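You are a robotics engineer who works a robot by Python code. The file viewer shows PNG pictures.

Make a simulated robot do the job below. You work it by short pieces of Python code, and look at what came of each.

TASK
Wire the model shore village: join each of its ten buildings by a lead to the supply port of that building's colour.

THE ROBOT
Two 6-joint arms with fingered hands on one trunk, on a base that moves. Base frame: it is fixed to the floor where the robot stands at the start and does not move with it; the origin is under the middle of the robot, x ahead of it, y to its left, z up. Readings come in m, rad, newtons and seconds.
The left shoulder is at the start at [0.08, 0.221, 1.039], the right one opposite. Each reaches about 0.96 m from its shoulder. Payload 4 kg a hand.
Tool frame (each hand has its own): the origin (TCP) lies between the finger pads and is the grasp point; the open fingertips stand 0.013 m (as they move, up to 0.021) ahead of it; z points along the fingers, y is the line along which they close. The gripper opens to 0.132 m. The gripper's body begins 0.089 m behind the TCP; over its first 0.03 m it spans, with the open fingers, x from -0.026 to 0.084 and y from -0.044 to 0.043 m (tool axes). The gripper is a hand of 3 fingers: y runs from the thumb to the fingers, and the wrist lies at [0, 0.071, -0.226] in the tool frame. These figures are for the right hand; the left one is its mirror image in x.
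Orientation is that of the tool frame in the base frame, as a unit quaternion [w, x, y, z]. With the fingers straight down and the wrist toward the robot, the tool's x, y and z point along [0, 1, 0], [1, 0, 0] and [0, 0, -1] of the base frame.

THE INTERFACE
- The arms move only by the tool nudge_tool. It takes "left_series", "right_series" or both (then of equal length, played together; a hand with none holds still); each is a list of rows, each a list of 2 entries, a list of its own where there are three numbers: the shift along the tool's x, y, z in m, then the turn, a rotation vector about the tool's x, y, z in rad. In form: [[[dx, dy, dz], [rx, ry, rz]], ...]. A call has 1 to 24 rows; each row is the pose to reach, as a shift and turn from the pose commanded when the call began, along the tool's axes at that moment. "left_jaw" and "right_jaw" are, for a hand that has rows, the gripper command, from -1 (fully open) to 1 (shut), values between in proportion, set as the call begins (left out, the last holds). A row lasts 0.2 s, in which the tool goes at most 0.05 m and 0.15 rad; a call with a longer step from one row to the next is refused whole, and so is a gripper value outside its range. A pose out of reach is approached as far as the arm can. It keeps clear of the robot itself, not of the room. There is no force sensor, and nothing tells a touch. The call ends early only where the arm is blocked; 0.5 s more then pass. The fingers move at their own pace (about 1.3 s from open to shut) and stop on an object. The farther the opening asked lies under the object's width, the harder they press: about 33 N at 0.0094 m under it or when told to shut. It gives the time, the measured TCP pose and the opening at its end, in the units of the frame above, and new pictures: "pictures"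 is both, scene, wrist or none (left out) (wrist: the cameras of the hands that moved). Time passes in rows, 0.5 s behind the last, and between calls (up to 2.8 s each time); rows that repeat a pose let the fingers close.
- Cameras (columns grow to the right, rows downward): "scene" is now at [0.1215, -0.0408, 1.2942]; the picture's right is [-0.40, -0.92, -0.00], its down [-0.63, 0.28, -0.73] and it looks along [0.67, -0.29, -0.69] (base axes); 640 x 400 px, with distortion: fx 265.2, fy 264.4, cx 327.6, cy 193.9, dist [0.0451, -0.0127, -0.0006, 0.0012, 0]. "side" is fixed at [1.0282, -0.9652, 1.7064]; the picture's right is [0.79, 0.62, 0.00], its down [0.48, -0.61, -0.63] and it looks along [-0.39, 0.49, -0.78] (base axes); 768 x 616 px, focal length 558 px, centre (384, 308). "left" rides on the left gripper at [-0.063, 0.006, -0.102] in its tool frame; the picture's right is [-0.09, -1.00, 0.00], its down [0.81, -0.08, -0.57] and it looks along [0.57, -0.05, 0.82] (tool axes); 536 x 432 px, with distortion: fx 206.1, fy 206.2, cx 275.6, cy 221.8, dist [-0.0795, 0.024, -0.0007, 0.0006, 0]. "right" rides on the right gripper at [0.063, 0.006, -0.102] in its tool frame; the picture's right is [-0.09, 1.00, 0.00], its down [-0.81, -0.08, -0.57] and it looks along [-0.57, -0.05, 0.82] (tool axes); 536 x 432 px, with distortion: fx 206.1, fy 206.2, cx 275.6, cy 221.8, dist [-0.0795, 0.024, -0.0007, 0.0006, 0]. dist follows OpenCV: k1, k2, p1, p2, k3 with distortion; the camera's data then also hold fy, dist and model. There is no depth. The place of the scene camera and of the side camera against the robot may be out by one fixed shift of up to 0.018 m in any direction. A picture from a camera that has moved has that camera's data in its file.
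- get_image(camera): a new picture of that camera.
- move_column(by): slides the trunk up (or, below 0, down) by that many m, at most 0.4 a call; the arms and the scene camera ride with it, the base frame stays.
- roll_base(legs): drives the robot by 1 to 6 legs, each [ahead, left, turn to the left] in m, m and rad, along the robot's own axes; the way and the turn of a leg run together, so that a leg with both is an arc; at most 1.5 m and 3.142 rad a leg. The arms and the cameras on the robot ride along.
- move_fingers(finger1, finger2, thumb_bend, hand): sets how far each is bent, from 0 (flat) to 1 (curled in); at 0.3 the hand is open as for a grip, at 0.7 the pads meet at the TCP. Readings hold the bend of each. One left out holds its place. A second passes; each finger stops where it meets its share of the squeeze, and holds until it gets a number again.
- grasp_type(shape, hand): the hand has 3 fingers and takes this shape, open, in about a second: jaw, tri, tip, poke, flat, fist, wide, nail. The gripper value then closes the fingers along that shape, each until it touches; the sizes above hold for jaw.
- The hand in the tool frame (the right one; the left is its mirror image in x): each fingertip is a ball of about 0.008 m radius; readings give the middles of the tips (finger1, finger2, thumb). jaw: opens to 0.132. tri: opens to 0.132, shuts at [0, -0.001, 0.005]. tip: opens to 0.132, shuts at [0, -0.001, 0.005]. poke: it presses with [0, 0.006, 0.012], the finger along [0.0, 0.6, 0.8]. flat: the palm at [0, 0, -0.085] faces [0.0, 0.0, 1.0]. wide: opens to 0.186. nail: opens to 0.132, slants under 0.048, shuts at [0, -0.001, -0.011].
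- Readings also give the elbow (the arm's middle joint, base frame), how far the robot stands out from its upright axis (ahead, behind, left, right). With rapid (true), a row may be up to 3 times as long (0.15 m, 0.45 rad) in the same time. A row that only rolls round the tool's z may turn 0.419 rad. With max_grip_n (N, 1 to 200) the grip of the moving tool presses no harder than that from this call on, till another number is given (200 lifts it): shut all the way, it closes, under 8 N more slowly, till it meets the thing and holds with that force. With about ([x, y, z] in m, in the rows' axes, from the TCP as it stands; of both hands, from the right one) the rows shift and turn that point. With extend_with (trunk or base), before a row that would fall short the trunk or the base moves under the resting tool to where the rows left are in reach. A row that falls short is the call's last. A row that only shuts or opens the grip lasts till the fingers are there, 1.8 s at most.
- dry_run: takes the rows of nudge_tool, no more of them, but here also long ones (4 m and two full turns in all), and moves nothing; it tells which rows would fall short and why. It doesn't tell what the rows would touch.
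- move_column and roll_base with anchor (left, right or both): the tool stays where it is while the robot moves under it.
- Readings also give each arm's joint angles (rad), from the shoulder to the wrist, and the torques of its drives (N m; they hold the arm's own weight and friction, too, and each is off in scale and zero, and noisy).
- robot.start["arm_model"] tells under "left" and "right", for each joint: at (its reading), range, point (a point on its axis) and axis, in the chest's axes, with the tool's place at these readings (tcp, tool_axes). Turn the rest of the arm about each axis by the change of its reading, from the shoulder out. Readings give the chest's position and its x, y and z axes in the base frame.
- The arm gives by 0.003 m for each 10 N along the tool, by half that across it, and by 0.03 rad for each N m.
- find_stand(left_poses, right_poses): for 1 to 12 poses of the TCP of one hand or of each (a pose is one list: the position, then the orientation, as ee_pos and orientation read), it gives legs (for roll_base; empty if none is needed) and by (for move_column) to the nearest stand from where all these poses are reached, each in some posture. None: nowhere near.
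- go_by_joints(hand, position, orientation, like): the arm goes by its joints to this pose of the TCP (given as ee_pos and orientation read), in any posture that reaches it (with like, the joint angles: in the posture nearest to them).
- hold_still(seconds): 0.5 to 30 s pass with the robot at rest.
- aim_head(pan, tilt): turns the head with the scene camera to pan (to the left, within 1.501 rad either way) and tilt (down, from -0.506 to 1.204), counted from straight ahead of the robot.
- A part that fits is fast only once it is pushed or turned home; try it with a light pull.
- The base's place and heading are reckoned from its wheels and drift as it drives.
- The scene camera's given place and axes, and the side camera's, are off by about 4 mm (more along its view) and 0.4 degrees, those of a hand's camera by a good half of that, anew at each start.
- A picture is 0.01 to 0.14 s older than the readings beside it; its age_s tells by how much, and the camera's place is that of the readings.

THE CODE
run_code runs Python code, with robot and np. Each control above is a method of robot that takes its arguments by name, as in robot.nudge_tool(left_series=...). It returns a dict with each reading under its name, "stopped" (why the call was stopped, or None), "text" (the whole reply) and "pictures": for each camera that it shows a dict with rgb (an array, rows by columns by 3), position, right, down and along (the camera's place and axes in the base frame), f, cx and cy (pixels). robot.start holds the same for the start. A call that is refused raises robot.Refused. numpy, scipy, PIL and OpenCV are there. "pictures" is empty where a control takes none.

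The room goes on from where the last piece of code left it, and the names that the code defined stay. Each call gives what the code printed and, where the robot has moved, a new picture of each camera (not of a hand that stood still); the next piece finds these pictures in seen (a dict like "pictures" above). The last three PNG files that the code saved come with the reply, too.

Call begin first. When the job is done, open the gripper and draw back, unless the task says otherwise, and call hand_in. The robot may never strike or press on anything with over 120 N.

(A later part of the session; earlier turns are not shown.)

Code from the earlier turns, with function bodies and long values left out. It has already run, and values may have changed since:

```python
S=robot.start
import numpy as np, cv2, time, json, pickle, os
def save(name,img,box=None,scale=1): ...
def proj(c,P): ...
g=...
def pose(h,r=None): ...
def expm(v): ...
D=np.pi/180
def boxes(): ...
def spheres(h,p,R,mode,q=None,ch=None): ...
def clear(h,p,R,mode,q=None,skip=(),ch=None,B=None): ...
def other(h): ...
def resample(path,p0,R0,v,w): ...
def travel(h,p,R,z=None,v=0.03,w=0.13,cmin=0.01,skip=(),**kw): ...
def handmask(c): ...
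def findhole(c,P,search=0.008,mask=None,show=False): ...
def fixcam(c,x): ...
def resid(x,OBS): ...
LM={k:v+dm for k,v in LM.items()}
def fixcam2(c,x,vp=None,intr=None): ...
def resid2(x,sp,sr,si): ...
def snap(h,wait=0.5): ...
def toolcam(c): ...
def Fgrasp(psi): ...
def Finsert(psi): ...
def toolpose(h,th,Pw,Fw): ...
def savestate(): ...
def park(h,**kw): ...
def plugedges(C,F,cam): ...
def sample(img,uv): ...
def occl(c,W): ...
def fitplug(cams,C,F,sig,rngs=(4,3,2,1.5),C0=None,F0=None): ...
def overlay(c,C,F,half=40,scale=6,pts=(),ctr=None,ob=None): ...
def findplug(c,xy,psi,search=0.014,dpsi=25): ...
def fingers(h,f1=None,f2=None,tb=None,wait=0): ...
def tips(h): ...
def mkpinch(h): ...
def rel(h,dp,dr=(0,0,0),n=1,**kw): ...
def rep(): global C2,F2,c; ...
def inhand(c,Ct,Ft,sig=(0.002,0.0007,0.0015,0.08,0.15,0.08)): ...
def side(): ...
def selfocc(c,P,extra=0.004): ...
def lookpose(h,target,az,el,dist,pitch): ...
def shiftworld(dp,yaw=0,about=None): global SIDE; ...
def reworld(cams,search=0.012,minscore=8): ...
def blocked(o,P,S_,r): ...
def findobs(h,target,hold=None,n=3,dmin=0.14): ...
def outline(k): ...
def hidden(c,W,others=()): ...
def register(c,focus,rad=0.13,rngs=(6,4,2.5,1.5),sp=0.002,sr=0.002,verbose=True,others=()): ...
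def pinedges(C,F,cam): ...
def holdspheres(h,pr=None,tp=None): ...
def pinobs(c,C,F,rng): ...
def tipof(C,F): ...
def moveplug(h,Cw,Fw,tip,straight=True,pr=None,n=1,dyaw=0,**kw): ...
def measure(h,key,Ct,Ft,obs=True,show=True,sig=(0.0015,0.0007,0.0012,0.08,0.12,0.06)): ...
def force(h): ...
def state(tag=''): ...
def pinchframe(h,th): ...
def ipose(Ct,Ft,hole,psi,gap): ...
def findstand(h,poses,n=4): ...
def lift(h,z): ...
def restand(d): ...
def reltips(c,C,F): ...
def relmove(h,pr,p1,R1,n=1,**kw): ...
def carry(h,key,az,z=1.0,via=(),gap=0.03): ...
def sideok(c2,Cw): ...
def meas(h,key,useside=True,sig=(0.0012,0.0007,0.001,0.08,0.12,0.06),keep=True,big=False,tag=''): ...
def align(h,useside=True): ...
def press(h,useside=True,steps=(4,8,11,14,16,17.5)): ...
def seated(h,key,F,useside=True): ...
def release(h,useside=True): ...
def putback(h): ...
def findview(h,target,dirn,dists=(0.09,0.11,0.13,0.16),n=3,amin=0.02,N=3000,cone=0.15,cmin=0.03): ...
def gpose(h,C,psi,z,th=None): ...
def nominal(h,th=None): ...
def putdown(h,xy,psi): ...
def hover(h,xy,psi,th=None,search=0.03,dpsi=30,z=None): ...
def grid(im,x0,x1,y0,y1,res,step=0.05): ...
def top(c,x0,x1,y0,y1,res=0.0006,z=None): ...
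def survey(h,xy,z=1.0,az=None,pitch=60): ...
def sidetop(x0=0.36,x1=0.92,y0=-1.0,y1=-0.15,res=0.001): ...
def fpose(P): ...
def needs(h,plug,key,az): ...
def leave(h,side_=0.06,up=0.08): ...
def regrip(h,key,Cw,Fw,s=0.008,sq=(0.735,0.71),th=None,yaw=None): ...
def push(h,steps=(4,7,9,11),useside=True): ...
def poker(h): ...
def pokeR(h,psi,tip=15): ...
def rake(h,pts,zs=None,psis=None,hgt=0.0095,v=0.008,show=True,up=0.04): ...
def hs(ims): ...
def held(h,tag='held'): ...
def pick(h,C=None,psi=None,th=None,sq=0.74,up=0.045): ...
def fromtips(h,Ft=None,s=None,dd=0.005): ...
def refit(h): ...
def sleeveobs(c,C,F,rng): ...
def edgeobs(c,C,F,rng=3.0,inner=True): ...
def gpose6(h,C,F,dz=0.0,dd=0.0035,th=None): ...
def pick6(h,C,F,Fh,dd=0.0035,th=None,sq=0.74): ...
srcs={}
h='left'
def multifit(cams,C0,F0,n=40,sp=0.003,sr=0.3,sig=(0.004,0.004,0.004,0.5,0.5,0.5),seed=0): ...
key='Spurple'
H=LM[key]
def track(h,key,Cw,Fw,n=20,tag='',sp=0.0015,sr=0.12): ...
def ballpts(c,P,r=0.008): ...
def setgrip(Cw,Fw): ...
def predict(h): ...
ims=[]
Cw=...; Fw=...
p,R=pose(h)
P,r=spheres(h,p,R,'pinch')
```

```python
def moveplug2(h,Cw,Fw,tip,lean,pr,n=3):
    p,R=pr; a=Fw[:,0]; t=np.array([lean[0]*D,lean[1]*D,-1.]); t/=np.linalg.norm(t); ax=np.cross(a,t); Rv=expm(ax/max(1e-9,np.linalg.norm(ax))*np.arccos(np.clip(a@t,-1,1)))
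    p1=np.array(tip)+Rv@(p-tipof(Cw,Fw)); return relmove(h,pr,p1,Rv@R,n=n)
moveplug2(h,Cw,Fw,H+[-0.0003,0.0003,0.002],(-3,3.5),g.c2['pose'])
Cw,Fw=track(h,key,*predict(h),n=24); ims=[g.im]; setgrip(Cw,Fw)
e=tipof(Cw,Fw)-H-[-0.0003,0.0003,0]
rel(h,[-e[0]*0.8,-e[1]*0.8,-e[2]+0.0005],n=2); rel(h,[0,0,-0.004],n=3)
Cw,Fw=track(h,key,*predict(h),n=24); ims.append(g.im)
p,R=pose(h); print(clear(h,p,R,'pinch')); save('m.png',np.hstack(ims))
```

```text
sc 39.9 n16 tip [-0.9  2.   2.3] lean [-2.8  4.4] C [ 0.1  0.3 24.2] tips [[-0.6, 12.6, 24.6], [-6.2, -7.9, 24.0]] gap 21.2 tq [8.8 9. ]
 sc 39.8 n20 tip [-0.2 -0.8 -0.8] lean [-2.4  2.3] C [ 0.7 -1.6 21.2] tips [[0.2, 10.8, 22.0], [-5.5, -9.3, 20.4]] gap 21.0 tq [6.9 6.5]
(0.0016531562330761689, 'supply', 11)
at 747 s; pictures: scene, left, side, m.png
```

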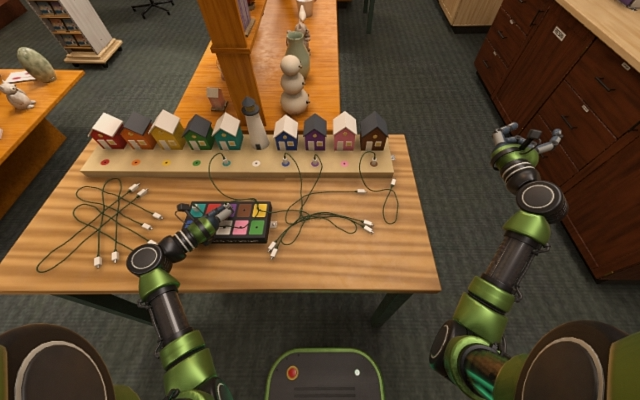

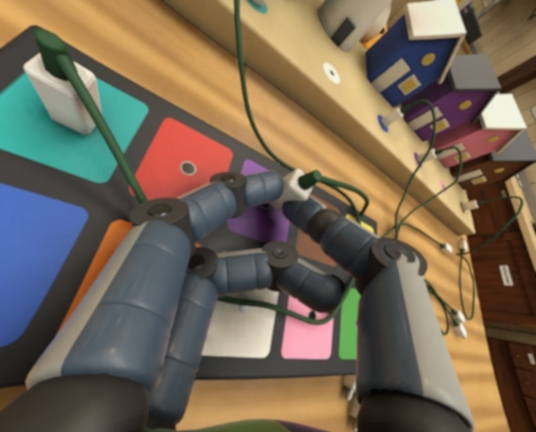

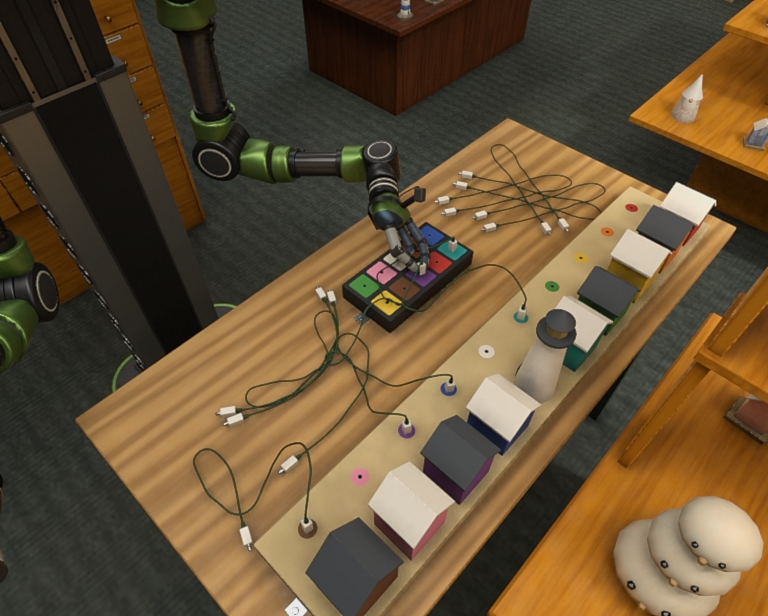

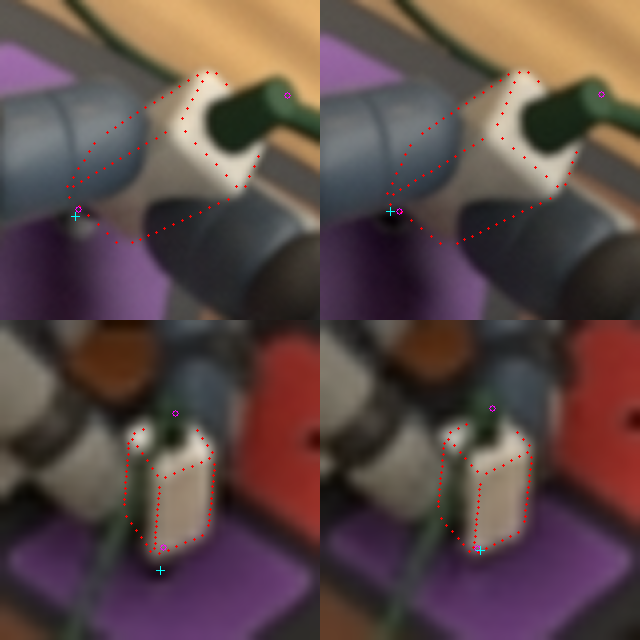

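```python
rel(h,[0,0,0.005],n=2)
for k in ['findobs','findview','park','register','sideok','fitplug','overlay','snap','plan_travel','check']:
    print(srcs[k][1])
```

```text
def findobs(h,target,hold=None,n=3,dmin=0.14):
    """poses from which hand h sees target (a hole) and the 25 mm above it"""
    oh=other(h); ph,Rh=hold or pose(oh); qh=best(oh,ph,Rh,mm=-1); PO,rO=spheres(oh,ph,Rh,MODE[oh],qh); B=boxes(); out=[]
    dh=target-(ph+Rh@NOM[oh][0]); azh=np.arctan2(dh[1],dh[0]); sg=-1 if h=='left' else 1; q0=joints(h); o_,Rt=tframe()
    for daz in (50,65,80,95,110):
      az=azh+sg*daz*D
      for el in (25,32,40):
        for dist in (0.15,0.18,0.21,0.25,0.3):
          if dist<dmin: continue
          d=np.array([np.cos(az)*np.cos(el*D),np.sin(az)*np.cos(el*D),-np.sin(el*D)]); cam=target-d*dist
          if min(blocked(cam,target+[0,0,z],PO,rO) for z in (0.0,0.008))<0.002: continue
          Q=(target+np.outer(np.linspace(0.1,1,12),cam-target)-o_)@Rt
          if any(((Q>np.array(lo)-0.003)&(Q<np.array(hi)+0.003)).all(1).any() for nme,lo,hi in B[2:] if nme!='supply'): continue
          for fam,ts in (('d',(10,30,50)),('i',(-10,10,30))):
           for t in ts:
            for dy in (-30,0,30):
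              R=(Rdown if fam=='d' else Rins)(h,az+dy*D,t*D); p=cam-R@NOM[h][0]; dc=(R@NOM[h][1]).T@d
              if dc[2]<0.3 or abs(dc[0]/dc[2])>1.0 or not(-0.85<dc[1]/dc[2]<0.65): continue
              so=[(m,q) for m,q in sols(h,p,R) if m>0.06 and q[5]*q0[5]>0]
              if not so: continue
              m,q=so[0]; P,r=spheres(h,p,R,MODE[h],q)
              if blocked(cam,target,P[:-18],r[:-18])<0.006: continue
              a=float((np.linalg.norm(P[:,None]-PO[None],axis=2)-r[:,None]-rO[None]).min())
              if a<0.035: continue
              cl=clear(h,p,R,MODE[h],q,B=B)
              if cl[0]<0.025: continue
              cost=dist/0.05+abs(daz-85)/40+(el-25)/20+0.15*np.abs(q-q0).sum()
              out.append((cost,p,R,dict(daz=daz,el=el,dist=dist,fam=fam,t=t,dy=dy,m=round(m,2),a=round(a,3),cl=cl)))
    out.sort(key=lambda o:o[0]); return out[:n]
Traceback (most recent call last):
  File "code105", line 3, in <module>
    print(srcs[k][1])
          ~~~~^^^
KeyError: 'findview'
at 747 s; pictures: scene, side
```

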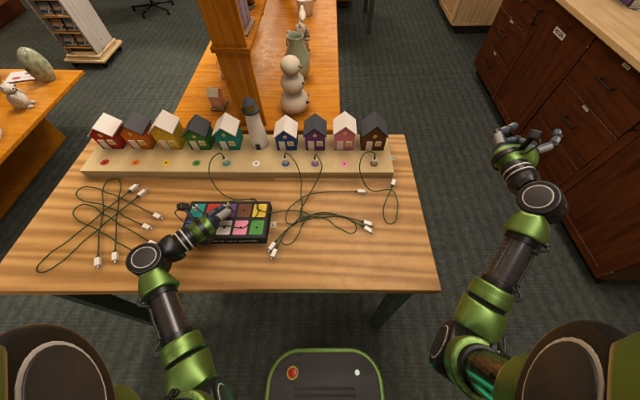

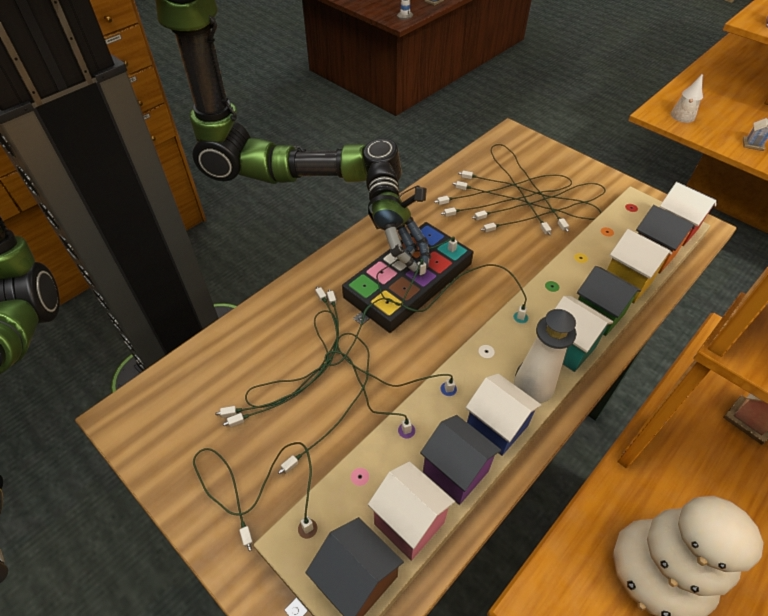

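```python
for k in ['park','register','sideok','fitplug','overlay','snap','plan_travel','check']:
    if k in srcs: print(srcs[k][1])
o=findobs('right',H,n=4)
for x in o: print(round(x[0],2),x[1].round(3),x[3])
```

```text
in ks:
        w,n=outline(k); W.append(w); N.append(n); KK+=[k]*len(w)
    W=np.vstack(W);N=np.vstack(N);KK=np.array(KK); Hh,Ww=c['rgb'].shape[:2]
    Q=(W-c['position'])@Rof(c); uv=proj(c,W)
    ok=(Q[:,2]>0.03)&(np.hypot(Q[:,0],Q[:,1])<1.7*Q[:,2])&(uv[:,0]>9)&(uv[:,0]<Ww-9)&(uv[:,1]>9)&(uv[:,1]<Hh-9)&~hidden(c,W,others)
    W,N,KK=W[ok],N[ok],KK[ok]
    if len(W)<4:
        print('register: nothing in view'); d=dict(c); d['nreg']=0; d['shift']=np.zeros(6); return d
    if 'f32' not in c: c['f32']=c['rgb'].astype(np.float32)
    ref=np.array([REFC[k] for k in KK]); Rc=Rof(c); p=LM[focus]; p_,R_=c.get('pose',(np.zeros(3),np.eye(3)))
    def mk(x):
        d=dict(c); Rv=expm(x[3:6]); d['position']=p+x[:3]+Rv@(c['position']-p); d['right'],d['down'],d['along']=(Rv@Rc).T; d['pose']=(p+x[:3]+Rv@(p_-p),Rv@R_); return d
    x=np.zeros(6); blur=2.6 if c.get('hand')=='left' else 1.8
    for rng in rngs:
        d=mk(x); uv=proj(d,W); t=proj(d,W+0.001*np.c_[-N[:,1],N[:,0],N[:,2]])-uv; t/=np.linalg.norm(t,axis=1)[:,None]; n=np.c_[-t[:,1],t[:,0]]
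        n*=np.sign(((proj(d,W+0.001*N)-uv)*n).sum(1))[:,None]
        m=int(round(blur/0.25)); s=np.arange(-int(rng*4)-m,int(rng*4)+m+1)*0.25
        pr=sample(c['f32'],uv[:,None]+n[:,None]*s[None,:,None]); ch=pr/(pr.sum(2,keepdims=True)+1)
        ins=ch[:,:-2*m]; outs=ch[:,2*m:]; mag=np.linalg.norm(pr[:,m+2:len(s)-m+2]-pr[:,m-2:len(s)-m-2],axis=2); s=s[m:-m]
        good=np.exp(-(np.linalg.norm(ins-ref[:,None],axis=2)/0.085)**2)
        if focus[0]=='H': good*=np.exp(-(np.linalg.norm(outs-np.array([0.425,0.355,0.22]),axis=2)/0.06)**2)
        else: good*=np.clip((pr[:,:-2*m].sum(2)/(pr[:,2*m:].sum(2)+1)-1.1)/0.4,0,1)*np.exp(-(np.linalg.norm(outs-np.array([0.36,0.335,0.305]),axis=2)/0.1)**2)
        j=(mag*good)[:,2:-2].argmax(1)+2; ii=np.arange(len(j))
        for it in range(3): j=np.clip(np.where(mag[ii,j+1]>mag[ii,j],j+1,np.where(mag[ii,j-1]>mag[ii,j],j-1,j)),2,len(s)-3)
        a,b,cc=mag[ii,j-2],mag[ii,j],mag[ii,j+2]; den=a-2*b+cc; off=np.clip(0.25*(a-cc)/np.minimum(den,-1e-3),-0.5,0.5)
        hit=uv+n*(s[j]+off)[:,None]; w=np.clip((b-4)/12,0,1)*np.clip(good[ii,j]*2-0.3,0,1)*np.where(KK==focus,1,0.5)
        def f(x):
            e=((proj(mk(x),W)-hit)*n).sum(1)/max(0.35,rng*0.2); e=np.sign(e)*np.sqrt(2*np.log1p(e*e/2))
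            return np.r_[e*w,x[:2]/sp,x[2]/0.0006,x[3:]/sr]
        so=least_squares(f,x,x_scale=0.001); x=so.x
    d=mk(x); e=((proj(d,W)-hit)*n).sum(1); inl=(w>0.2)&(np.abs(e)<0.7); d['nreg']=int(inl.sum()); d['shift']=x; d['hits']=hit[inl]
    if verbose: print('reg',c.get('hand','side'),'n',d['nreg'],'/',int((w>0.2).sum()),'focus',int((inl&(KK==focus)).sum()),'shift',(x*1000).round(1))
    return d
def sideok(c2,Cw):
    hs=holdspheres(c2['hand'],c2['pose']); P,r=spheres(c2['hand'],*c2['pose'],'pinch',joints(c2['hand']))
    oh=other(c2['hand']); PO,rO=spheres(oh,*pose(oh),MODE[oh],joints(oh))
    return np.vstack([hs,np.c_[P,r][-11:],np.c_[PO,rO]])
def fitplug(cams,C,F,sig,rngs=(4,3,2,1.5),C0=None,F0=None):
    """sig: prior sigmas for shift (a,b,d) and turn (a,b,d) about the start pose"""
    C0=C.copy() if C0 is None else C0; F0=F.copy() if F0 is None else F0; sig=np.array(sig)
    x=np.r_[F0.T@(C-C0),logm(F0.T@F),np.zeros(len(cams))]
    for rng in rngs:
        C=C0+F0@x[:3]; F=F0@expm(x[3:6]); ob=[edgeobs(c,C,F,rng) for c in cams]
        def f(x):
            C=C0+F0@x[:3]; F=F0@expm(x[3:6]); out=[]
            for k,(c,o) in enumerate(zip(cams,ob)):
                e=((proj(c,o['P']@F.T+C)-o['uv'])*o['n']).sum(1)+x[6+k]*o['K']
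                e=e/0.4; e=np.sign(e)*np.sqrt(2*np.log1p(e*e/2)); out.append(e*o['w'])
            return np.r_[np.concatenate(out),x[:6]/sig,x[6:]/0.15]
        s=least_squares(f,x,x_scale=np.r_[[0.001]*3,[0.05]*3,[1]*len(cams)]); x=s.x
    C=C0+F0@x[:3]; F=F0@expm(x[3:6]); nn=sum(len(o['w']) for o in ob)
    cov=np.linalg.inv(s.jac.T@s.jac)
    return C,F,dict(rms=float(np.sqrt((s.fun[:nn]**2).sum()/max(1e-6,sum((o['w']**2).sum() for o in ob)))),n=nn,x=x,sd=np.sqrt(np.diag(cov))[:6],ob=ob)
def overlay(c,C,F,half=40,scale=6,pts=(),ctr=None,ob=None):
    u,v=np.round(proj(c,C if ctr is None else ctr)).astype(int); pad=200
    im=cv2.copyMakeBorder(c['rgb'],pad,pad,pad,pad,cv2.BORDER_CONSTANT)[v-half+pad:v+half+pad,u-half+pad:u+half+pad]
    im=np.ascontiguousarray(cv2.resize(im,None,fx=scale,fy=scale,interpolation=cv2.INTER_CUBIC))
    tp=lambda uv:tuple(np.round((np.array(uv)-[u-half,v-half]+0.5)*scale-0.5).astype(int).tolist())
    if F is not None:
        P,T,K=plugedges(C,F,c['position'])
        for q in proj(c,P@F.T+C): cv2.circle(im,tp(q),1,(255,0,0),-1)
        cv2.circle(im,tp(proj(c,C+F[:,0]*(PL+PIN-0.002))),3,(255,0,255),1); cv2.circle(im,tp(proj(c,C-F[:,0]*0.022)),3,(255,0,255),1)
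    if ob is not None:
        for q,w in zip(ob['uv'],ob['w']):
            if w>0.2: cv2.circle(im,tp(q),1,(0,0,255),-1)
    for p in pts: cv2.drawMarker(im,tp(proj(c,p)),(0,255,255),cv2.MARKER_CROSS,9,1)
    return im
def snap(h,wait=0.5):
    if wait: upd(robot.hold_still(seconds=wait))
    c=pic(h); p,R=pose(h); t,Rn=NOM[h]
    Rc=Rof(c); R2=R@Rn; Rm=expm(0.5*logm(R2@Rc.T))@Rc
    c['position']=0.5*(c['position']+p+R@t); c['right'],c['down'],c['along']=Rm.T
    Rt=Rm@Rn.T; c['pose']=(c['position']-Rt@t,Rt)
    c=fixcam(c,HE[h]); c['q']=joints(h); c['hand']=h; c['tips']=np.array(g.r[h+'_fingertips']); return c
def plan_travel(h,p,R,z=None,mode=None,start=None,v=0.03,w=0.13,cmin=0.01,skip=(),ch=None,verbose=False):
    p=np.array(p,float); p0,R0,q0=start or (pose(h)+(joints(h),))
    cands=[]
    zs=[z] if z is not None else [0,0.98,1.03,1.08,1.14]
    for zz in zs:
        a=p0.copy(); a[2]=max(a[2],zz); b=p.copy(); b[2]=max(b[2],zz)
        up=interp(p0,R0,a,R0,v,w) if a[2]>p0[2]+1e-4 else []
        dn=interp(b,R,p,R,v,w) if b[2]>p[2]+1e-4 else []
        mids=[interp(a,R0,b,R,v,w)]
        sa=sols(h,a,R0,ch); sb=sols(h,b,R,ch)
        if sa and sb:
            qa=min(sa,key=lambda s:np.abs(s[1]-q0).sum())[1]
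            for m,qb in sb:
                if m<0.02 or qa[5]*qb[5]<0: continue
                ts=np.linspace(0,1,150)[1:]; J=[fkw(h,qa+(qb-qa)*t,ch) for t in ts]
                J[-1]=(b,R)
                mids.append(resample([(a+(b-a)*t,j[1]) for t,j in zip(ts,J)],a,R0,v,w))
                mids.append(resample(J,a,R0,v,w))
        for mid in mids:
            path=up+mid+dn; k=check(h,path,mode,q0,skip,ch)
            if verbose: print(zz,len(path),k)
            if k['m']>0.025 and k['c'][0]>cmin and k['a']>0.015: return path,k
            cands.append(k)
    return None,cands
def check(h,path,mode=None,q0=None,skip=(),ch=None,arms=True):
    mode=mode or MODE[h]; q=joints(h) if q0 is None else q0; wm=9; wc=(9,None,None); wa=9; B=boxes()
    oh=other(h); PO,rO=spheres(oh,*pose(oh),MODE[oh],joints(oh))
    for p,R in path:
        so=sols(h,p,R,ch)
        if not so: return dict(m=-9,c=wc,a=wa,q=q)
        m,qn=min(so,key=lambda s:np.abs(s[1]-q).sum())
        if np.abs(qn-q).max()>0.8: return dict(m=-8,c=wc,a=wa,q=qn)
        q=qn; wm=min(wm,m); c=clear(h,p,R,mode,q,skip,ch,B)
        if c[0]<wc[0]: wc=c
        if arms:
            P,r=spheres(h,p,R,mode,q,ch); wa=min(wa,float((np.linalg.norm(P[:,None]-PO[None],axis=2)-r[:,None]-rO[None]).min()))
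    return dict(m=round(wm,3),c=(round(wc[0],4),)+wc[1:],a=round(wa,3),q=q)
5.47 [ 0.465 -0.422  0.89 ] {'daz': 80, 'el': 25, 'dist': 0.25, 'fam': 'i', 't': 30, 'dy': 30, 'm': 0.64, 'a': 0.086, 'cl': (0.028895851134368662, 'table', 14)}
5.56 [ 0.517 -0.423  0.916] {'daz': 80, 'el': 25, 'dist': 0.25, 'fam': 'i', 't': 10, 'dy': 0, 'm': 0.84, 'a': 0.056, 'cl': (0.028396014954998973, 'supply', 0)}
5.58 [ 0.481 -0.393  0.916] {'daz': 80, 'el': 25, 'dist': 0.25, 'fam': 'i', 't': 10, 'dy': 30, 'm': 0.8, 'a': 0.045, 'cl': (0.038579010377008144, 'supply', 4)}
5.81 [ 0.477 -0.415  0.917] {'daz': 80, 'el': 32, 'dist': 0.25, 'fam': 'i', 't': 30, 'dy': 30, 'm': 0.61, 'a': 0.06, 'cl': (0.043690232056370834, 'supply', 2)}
at 747 s; pictures: none, as the robot has not moved
```

```python
_,po,Ro,_=o[1]
travel('right',po,Ro,cmin=0.02)
def cams3(h,key):
    c2=register(snap(h),key,verbose=False); s2=side(); s2['hid']=sideok(c2,LM[key])
    oh=other(h); co=snap(oh,wait=0); co['hid']=holdspheres(h,c2['pose'])
    co2=register(co,key,verbose=True,others=co['hid'],rngs=(8,5,2.5,1.5),sp=0.005); co2['hid']=co['hid']
    return c2,s2,co2
print(srcs['hidden'][1]); print(srcs['edgeobs'][1])
co=snap('right'); save('v1.png',overlay(co,H+[0,0,0.015],None,70,8,pts=[H]))
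```

```text
(c, focus, rad=0.13, rngs=(6, 4, 2.5, 1.5), sp=0.002, sr=0.002, verbose=True, others=())
at 755 s; pictures: scene, right, side, v1.png
```

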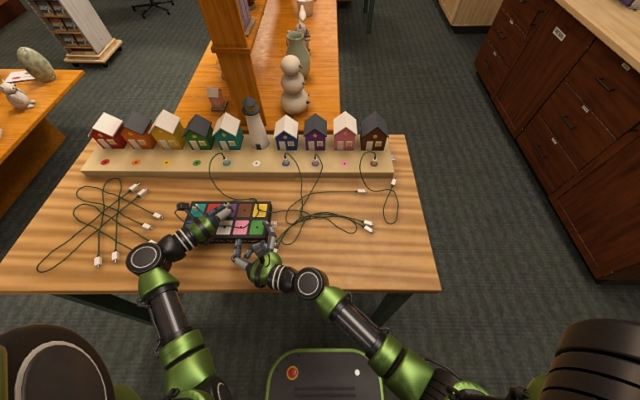

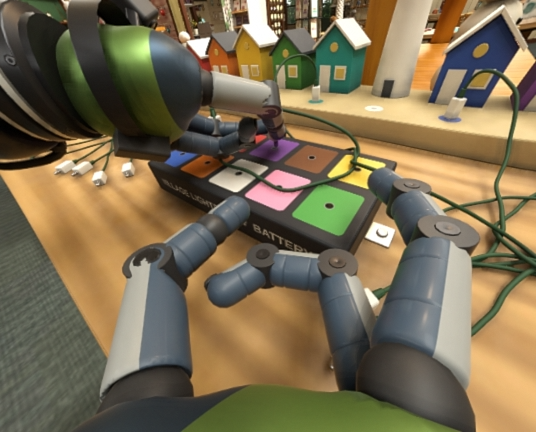

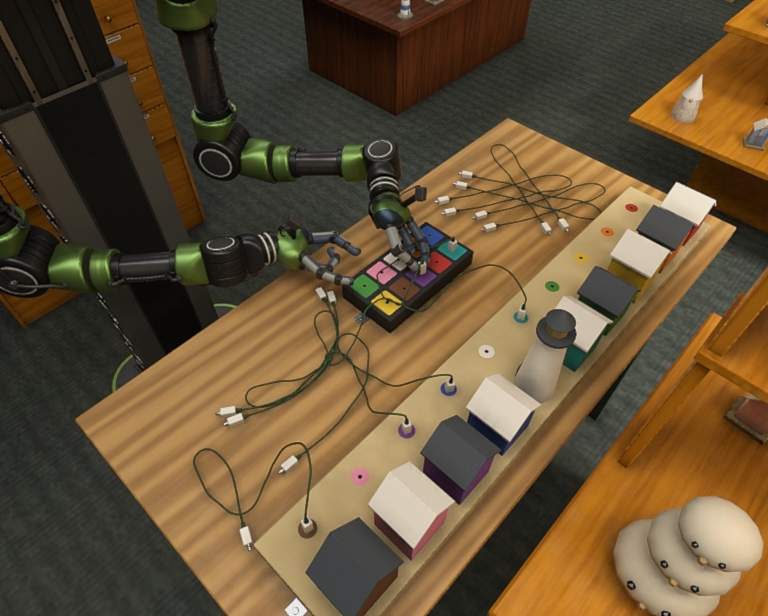

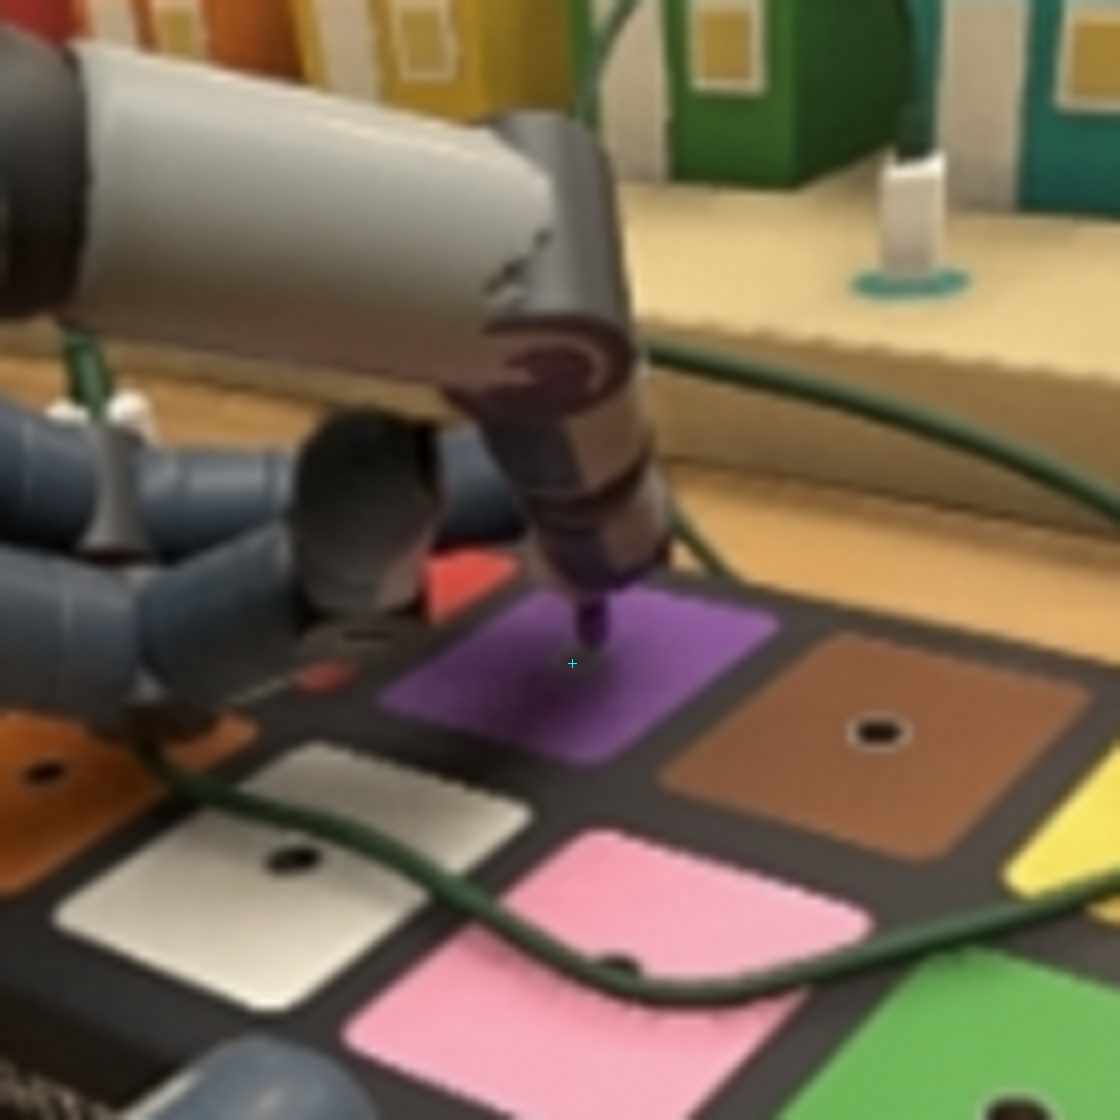

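```python
def obs(h,key,half=22,scale=18):
    oh=other(h); co=snap(oh,wait=0); P,r=spheres(h,*pose(h),'pinch')
    co2=register(co,key,verbose=False,others=[np.c_[P,r]],rngs=(6,4,2.5,1.5),sp=0.004); H=LM[key]
    rt=np.cross(H-co2['position'],[0,0,1.]); rt/=np.linalg.norm(rt)
    pts=[H+[0,0,z] for z in (0,0.005,0.01)]+[H+rt*s for s in (-0.004,0.004)]
    print('obs reg',co2['nreg'],(co2['shift'][:3]*1000).round(1),'right dir',rt.round(2),'mm/px',round(1000/np.linalg.norm(proj(co2,H+rt*0.001)-proj(co2,H))/1000,2))
    g.co=co2; g.rt=rt
    return overlay(co2,H+[0,0,0.008],None,half,scale,pts=pts)
Cw,Fw=track(h,key,*predict(h),n=16); im=obs(h,key)
print('est tip in obs view',proj(g.co,tipof(Cw,Fw))-proj(g.co,H),'lateral',(tipof(Cw,Fw)-H)@g.rt*1000)
save('v1.png',im)
```

```text
sc 40.0 n12 tip [ 1.4 -0.5  1.2] lean [-0.6  1.1] C [ 1.6 -0.9 23.2] tips [[1.1, 11.3, 24.2], [-4.6, -8.8, 22.6]] gap 21.0 tq [8.8 8.6]
obs reg 158 [-1.2  0.7 -0.1] right dir [ 0.54 -0.84  0.  ] mm/px 1.14
est tip in obs view [ 0.8633 -1.4243] lateral 1.1391268417710636
at 756 s; pictures: scene, side, v1.png
```

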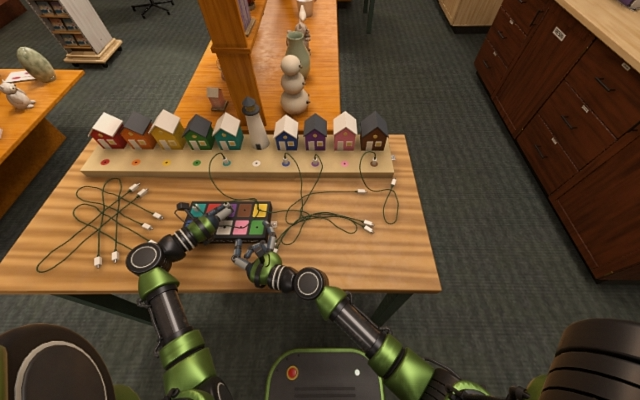

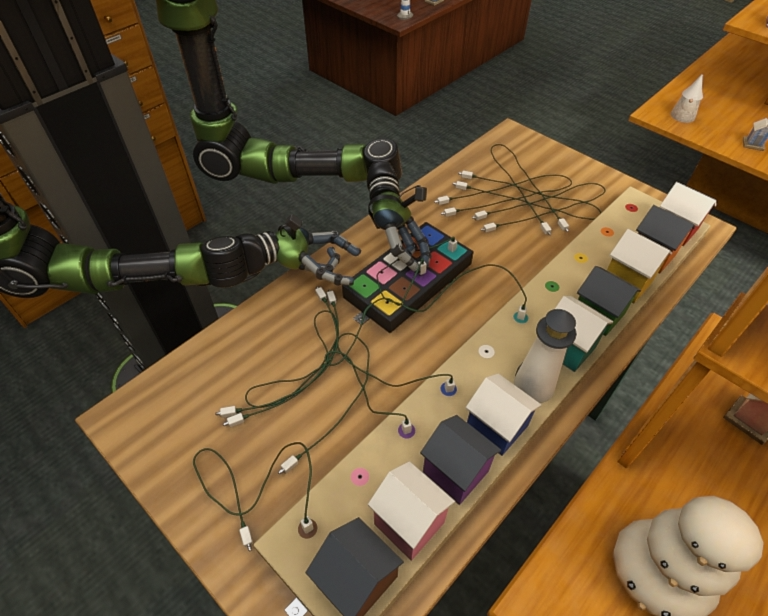

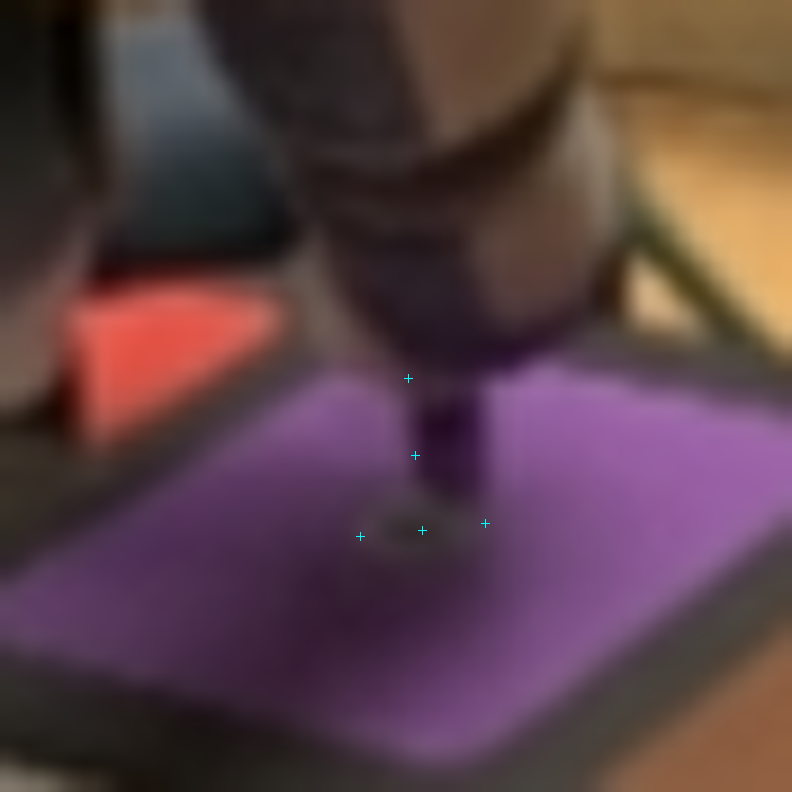

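```python
setgrip(Cw,Fw)
moveplug2(h,Cw,Fw,H+[-0.00054,0.00084,0.0018],(-2,2.5),g.c2['pose'],n=2)
Cw,Fw=track(h,key,*predict(h),n=16); im=obs(h,key)
save('v1.png',hs([im,g.im]))
```

```text
sc 40.7 n5 tip [-0.2 -2.   2.3] lean [0.2 0.1] C [-0.3 -2.1 24.3] tips [[-0.9, 10.1, 25.6], [-6.7, -10.0, 23.7]] gap 21.0 tq [9.2 8.9]
obs reg 162 [-1.2  0.7 -0. ] right dir [ 0.54 -0.84  0.  ] mm/px 1.14
at 758 s; pictures: scene, side, v1.png
```

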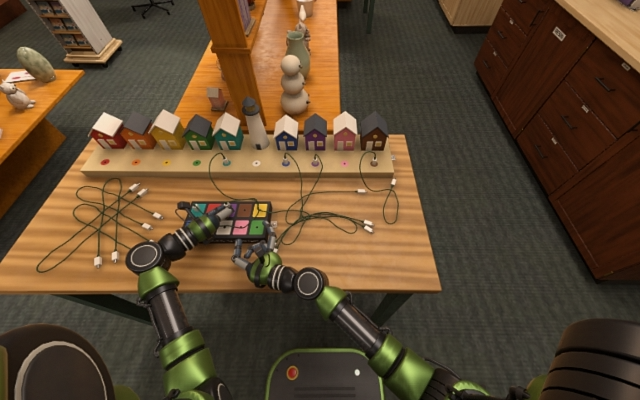

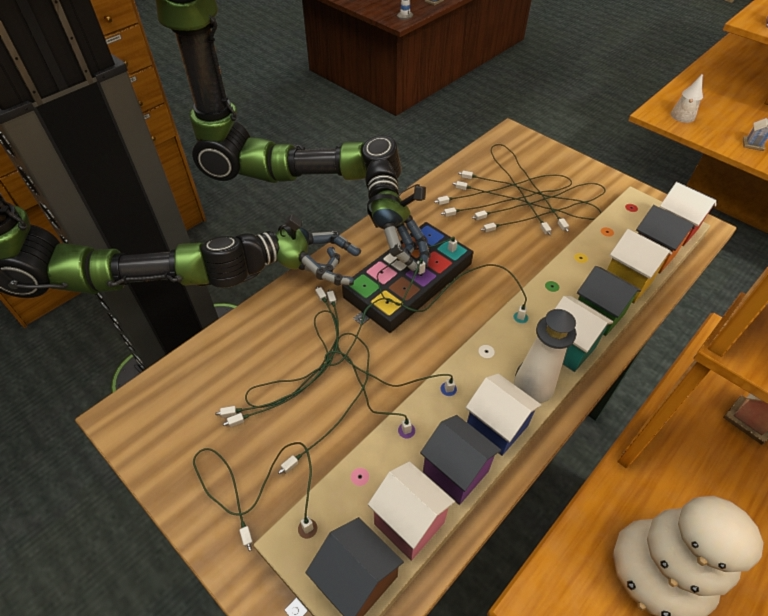

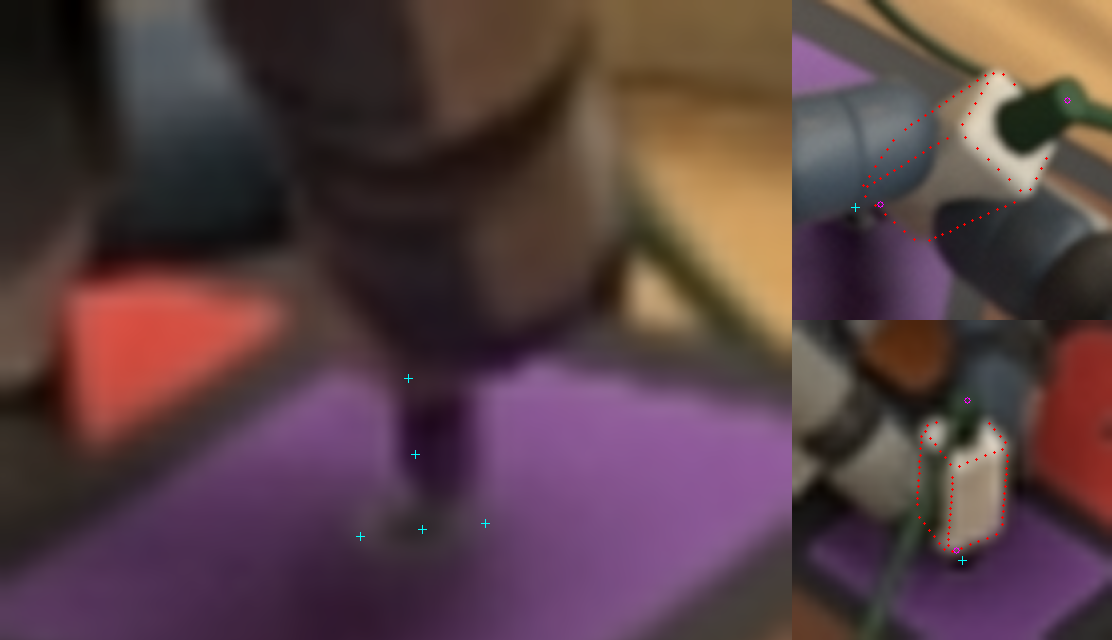

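```python
setgrip(Cw,Fw); rel(h,[0.0003,0.0017,-0.0005],n=2)
Cw,Fw=track(h,key,*predict(h),n=16); im=obs(h,key)
save('v1.png',hs([im,g.im]))
```

```text
sc 42.3 n8 tip [-0.1 -0.   1.7] lean [-0.   0.3] C [-0.1 -0.2 23.7] tips [[-0.8, 12.1, 24.8], [-6.5, -8.0, 22.9]] gap 21.0 tq [9.6 9.2]
obs reg 163 [-1.3  0.6 -0.1] right dir [ 0.54 -0.84  0.  ] mm/px 1.14
at 759 s; pictures: scene, side, v1.png
```

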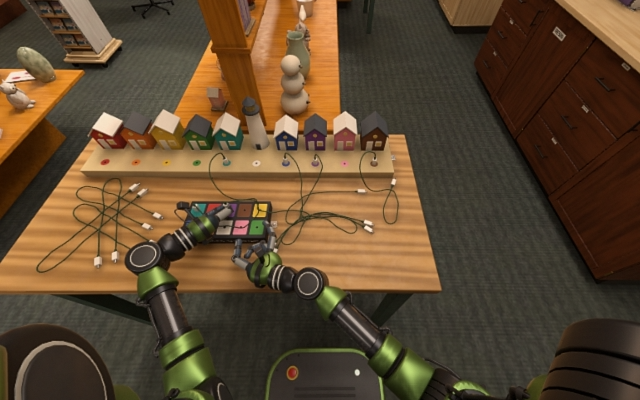

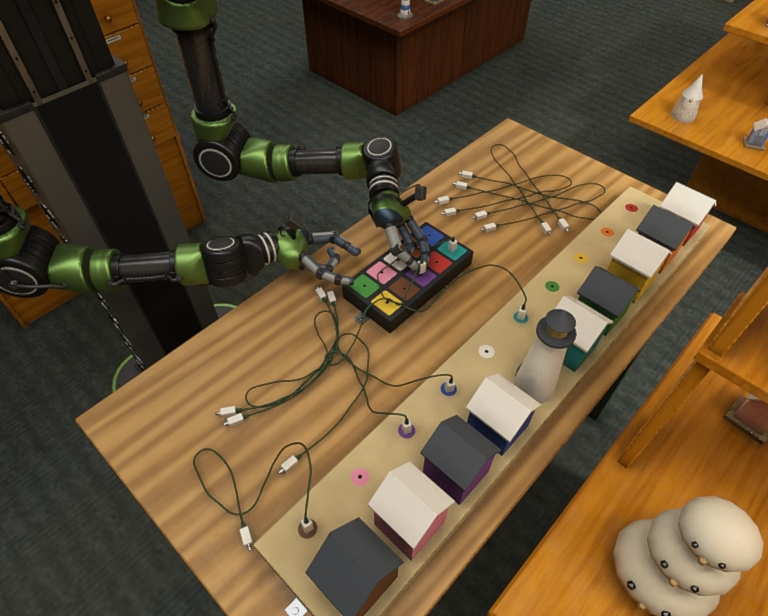

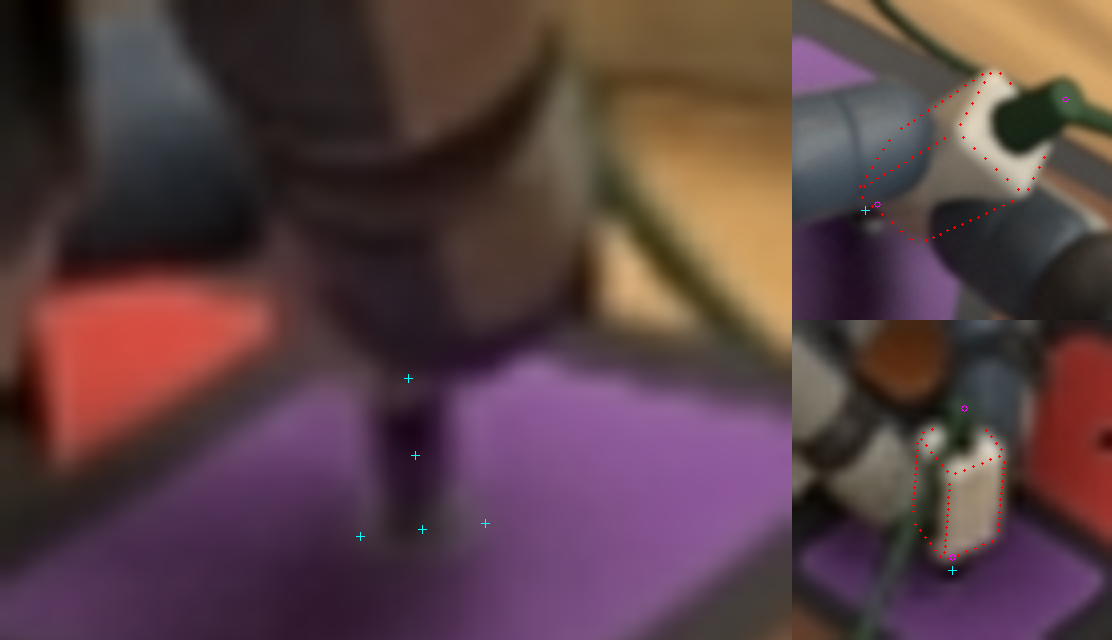

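```python
setgrip(Cw,Fw); rel(h,[0,0,-0.0065],n=4)
Cw,Fw=track(h,key,*predict(h),n=16); im=obs(h,key,half=70,scale=7)
p,R=pose(h); print(clear(h,p,R,'pinch'))
save('v1.png',hs([im,g.im]))
```

```text
sc 39.2 n15 tip [-0.6  0.5 -3.4] lean [-0.6  0.9] C [-0.3  0.1 18.6] tips [[-0.8, 12.6, 19.2], [-7.2, -8.0, 18.2]] gap 21.6 tq [7.  7.1]
obs reg 155 [-1.6 -0.2 -0. ] right dir [ 0.54 -0.84  0.  ] mm/px 1.15
(0.0012080939748104862, 'supply', 11)
at 760 s; pictures: scene, left, side, v1.png
```

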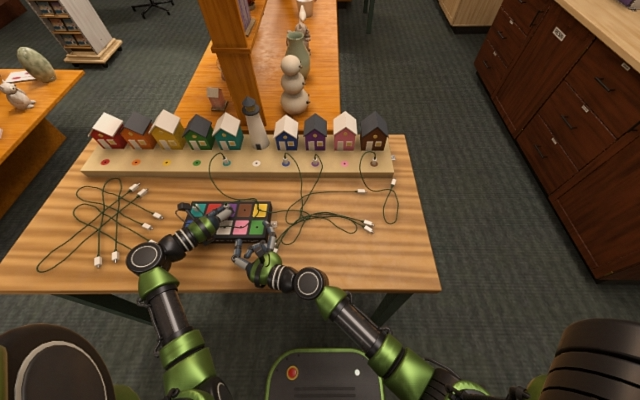

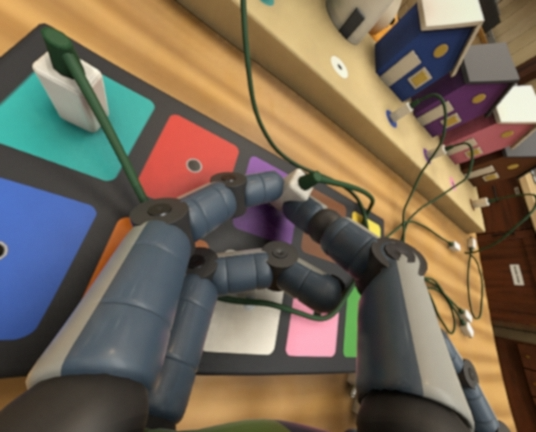

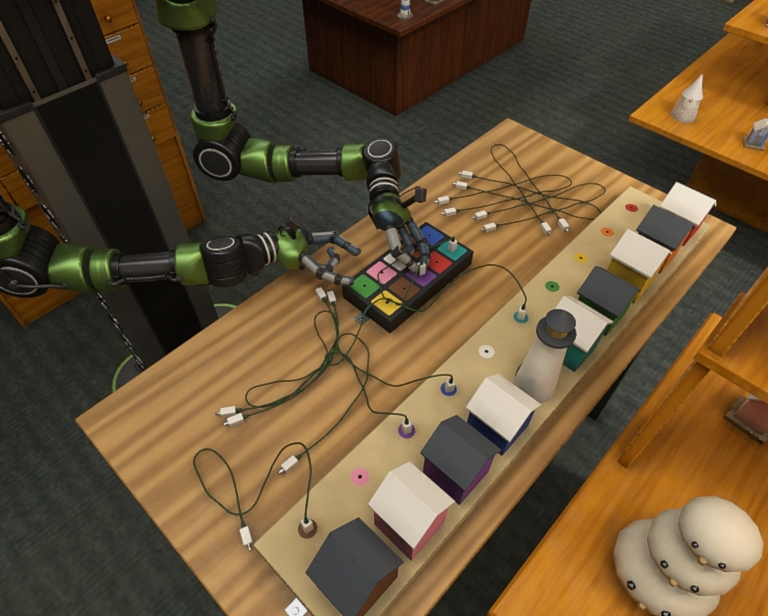

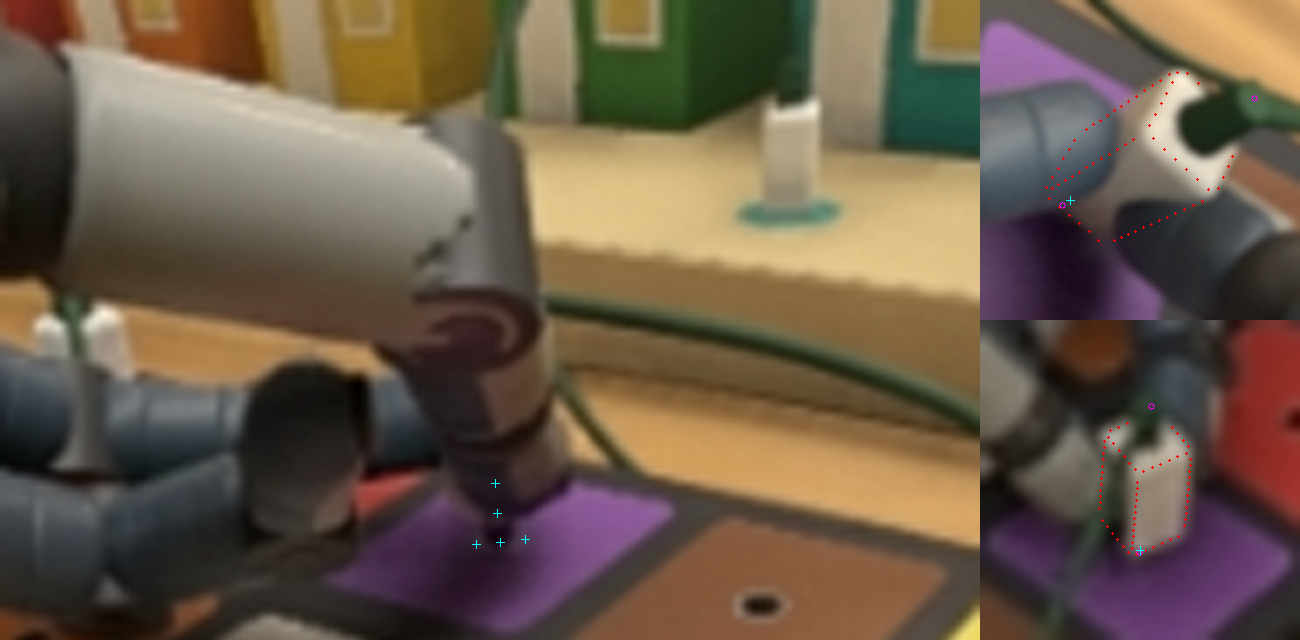

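```python
co=g.co; a=co['rgb'][90:210,130:330]; a=np.clip((a/255.)**0.7*255,0,255).astype(np.uint8)
save('v1.png',cv2.resize(a,None,fx=7,fy=7,interpolation=cv2.INTER_CUBIC))
print(np.array(g.r['left_joint torques']).round(2))
```

```text
[-0.89  7.02 -0.99  7.11  0.4  -0.21 -0.12]
at 760 s; pictures: v1.png
```

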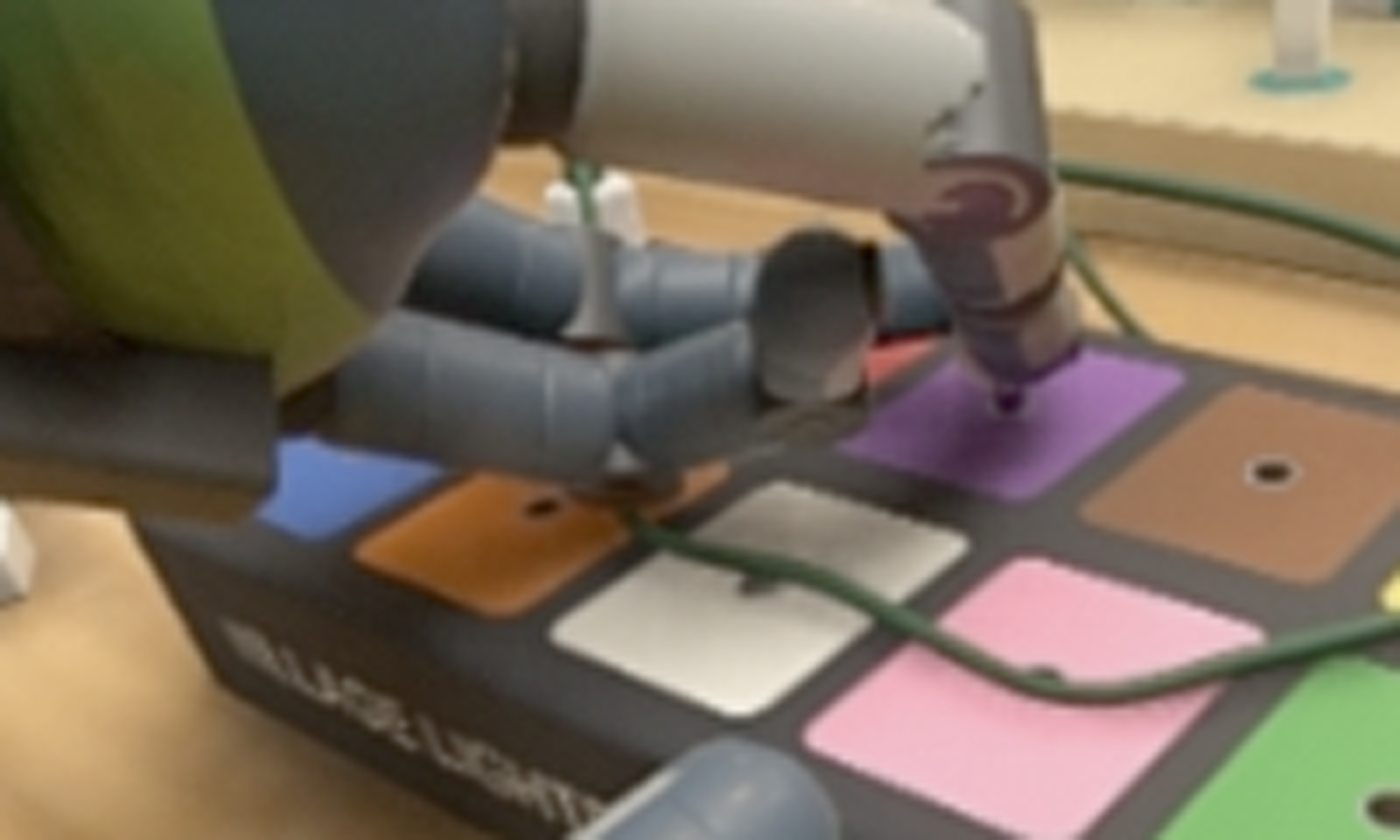

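```python
print(tips(h).round(4),g.r['left_bend'])
fingers(h,0.70,None,0.635,wait=0.3); print(tips(h).round(4),g.r['left_bend'])
Cw,Fw=track(h,key,Cw,Fw,n=30,sp=0.002); im=obs(h,key,half=40,scale=8)
save('v1.png',hs([im,g.im]))
```

```text
[[-0.0126  0.0021  0.0016]
 [ 0.0117 -0.0224 -0.0446]
 [ 0.0002 -0.0153  0.0025]] [0.73, 1.0, 0.65]
Traceback (most recent call last):
  File "code113", line 2, in <module>
    fingers(h,0.70,None,0.635,wait=0.3); print(tips(h).round(4),g.r['left_bend'])
    ~~~~~~~^^^^^^^^^^^^^^^^^^^^^^^^^^^^
Refused: 0.3 is not a number from 0.5 to 30
at 762 s; pictures: scene, left, side
```

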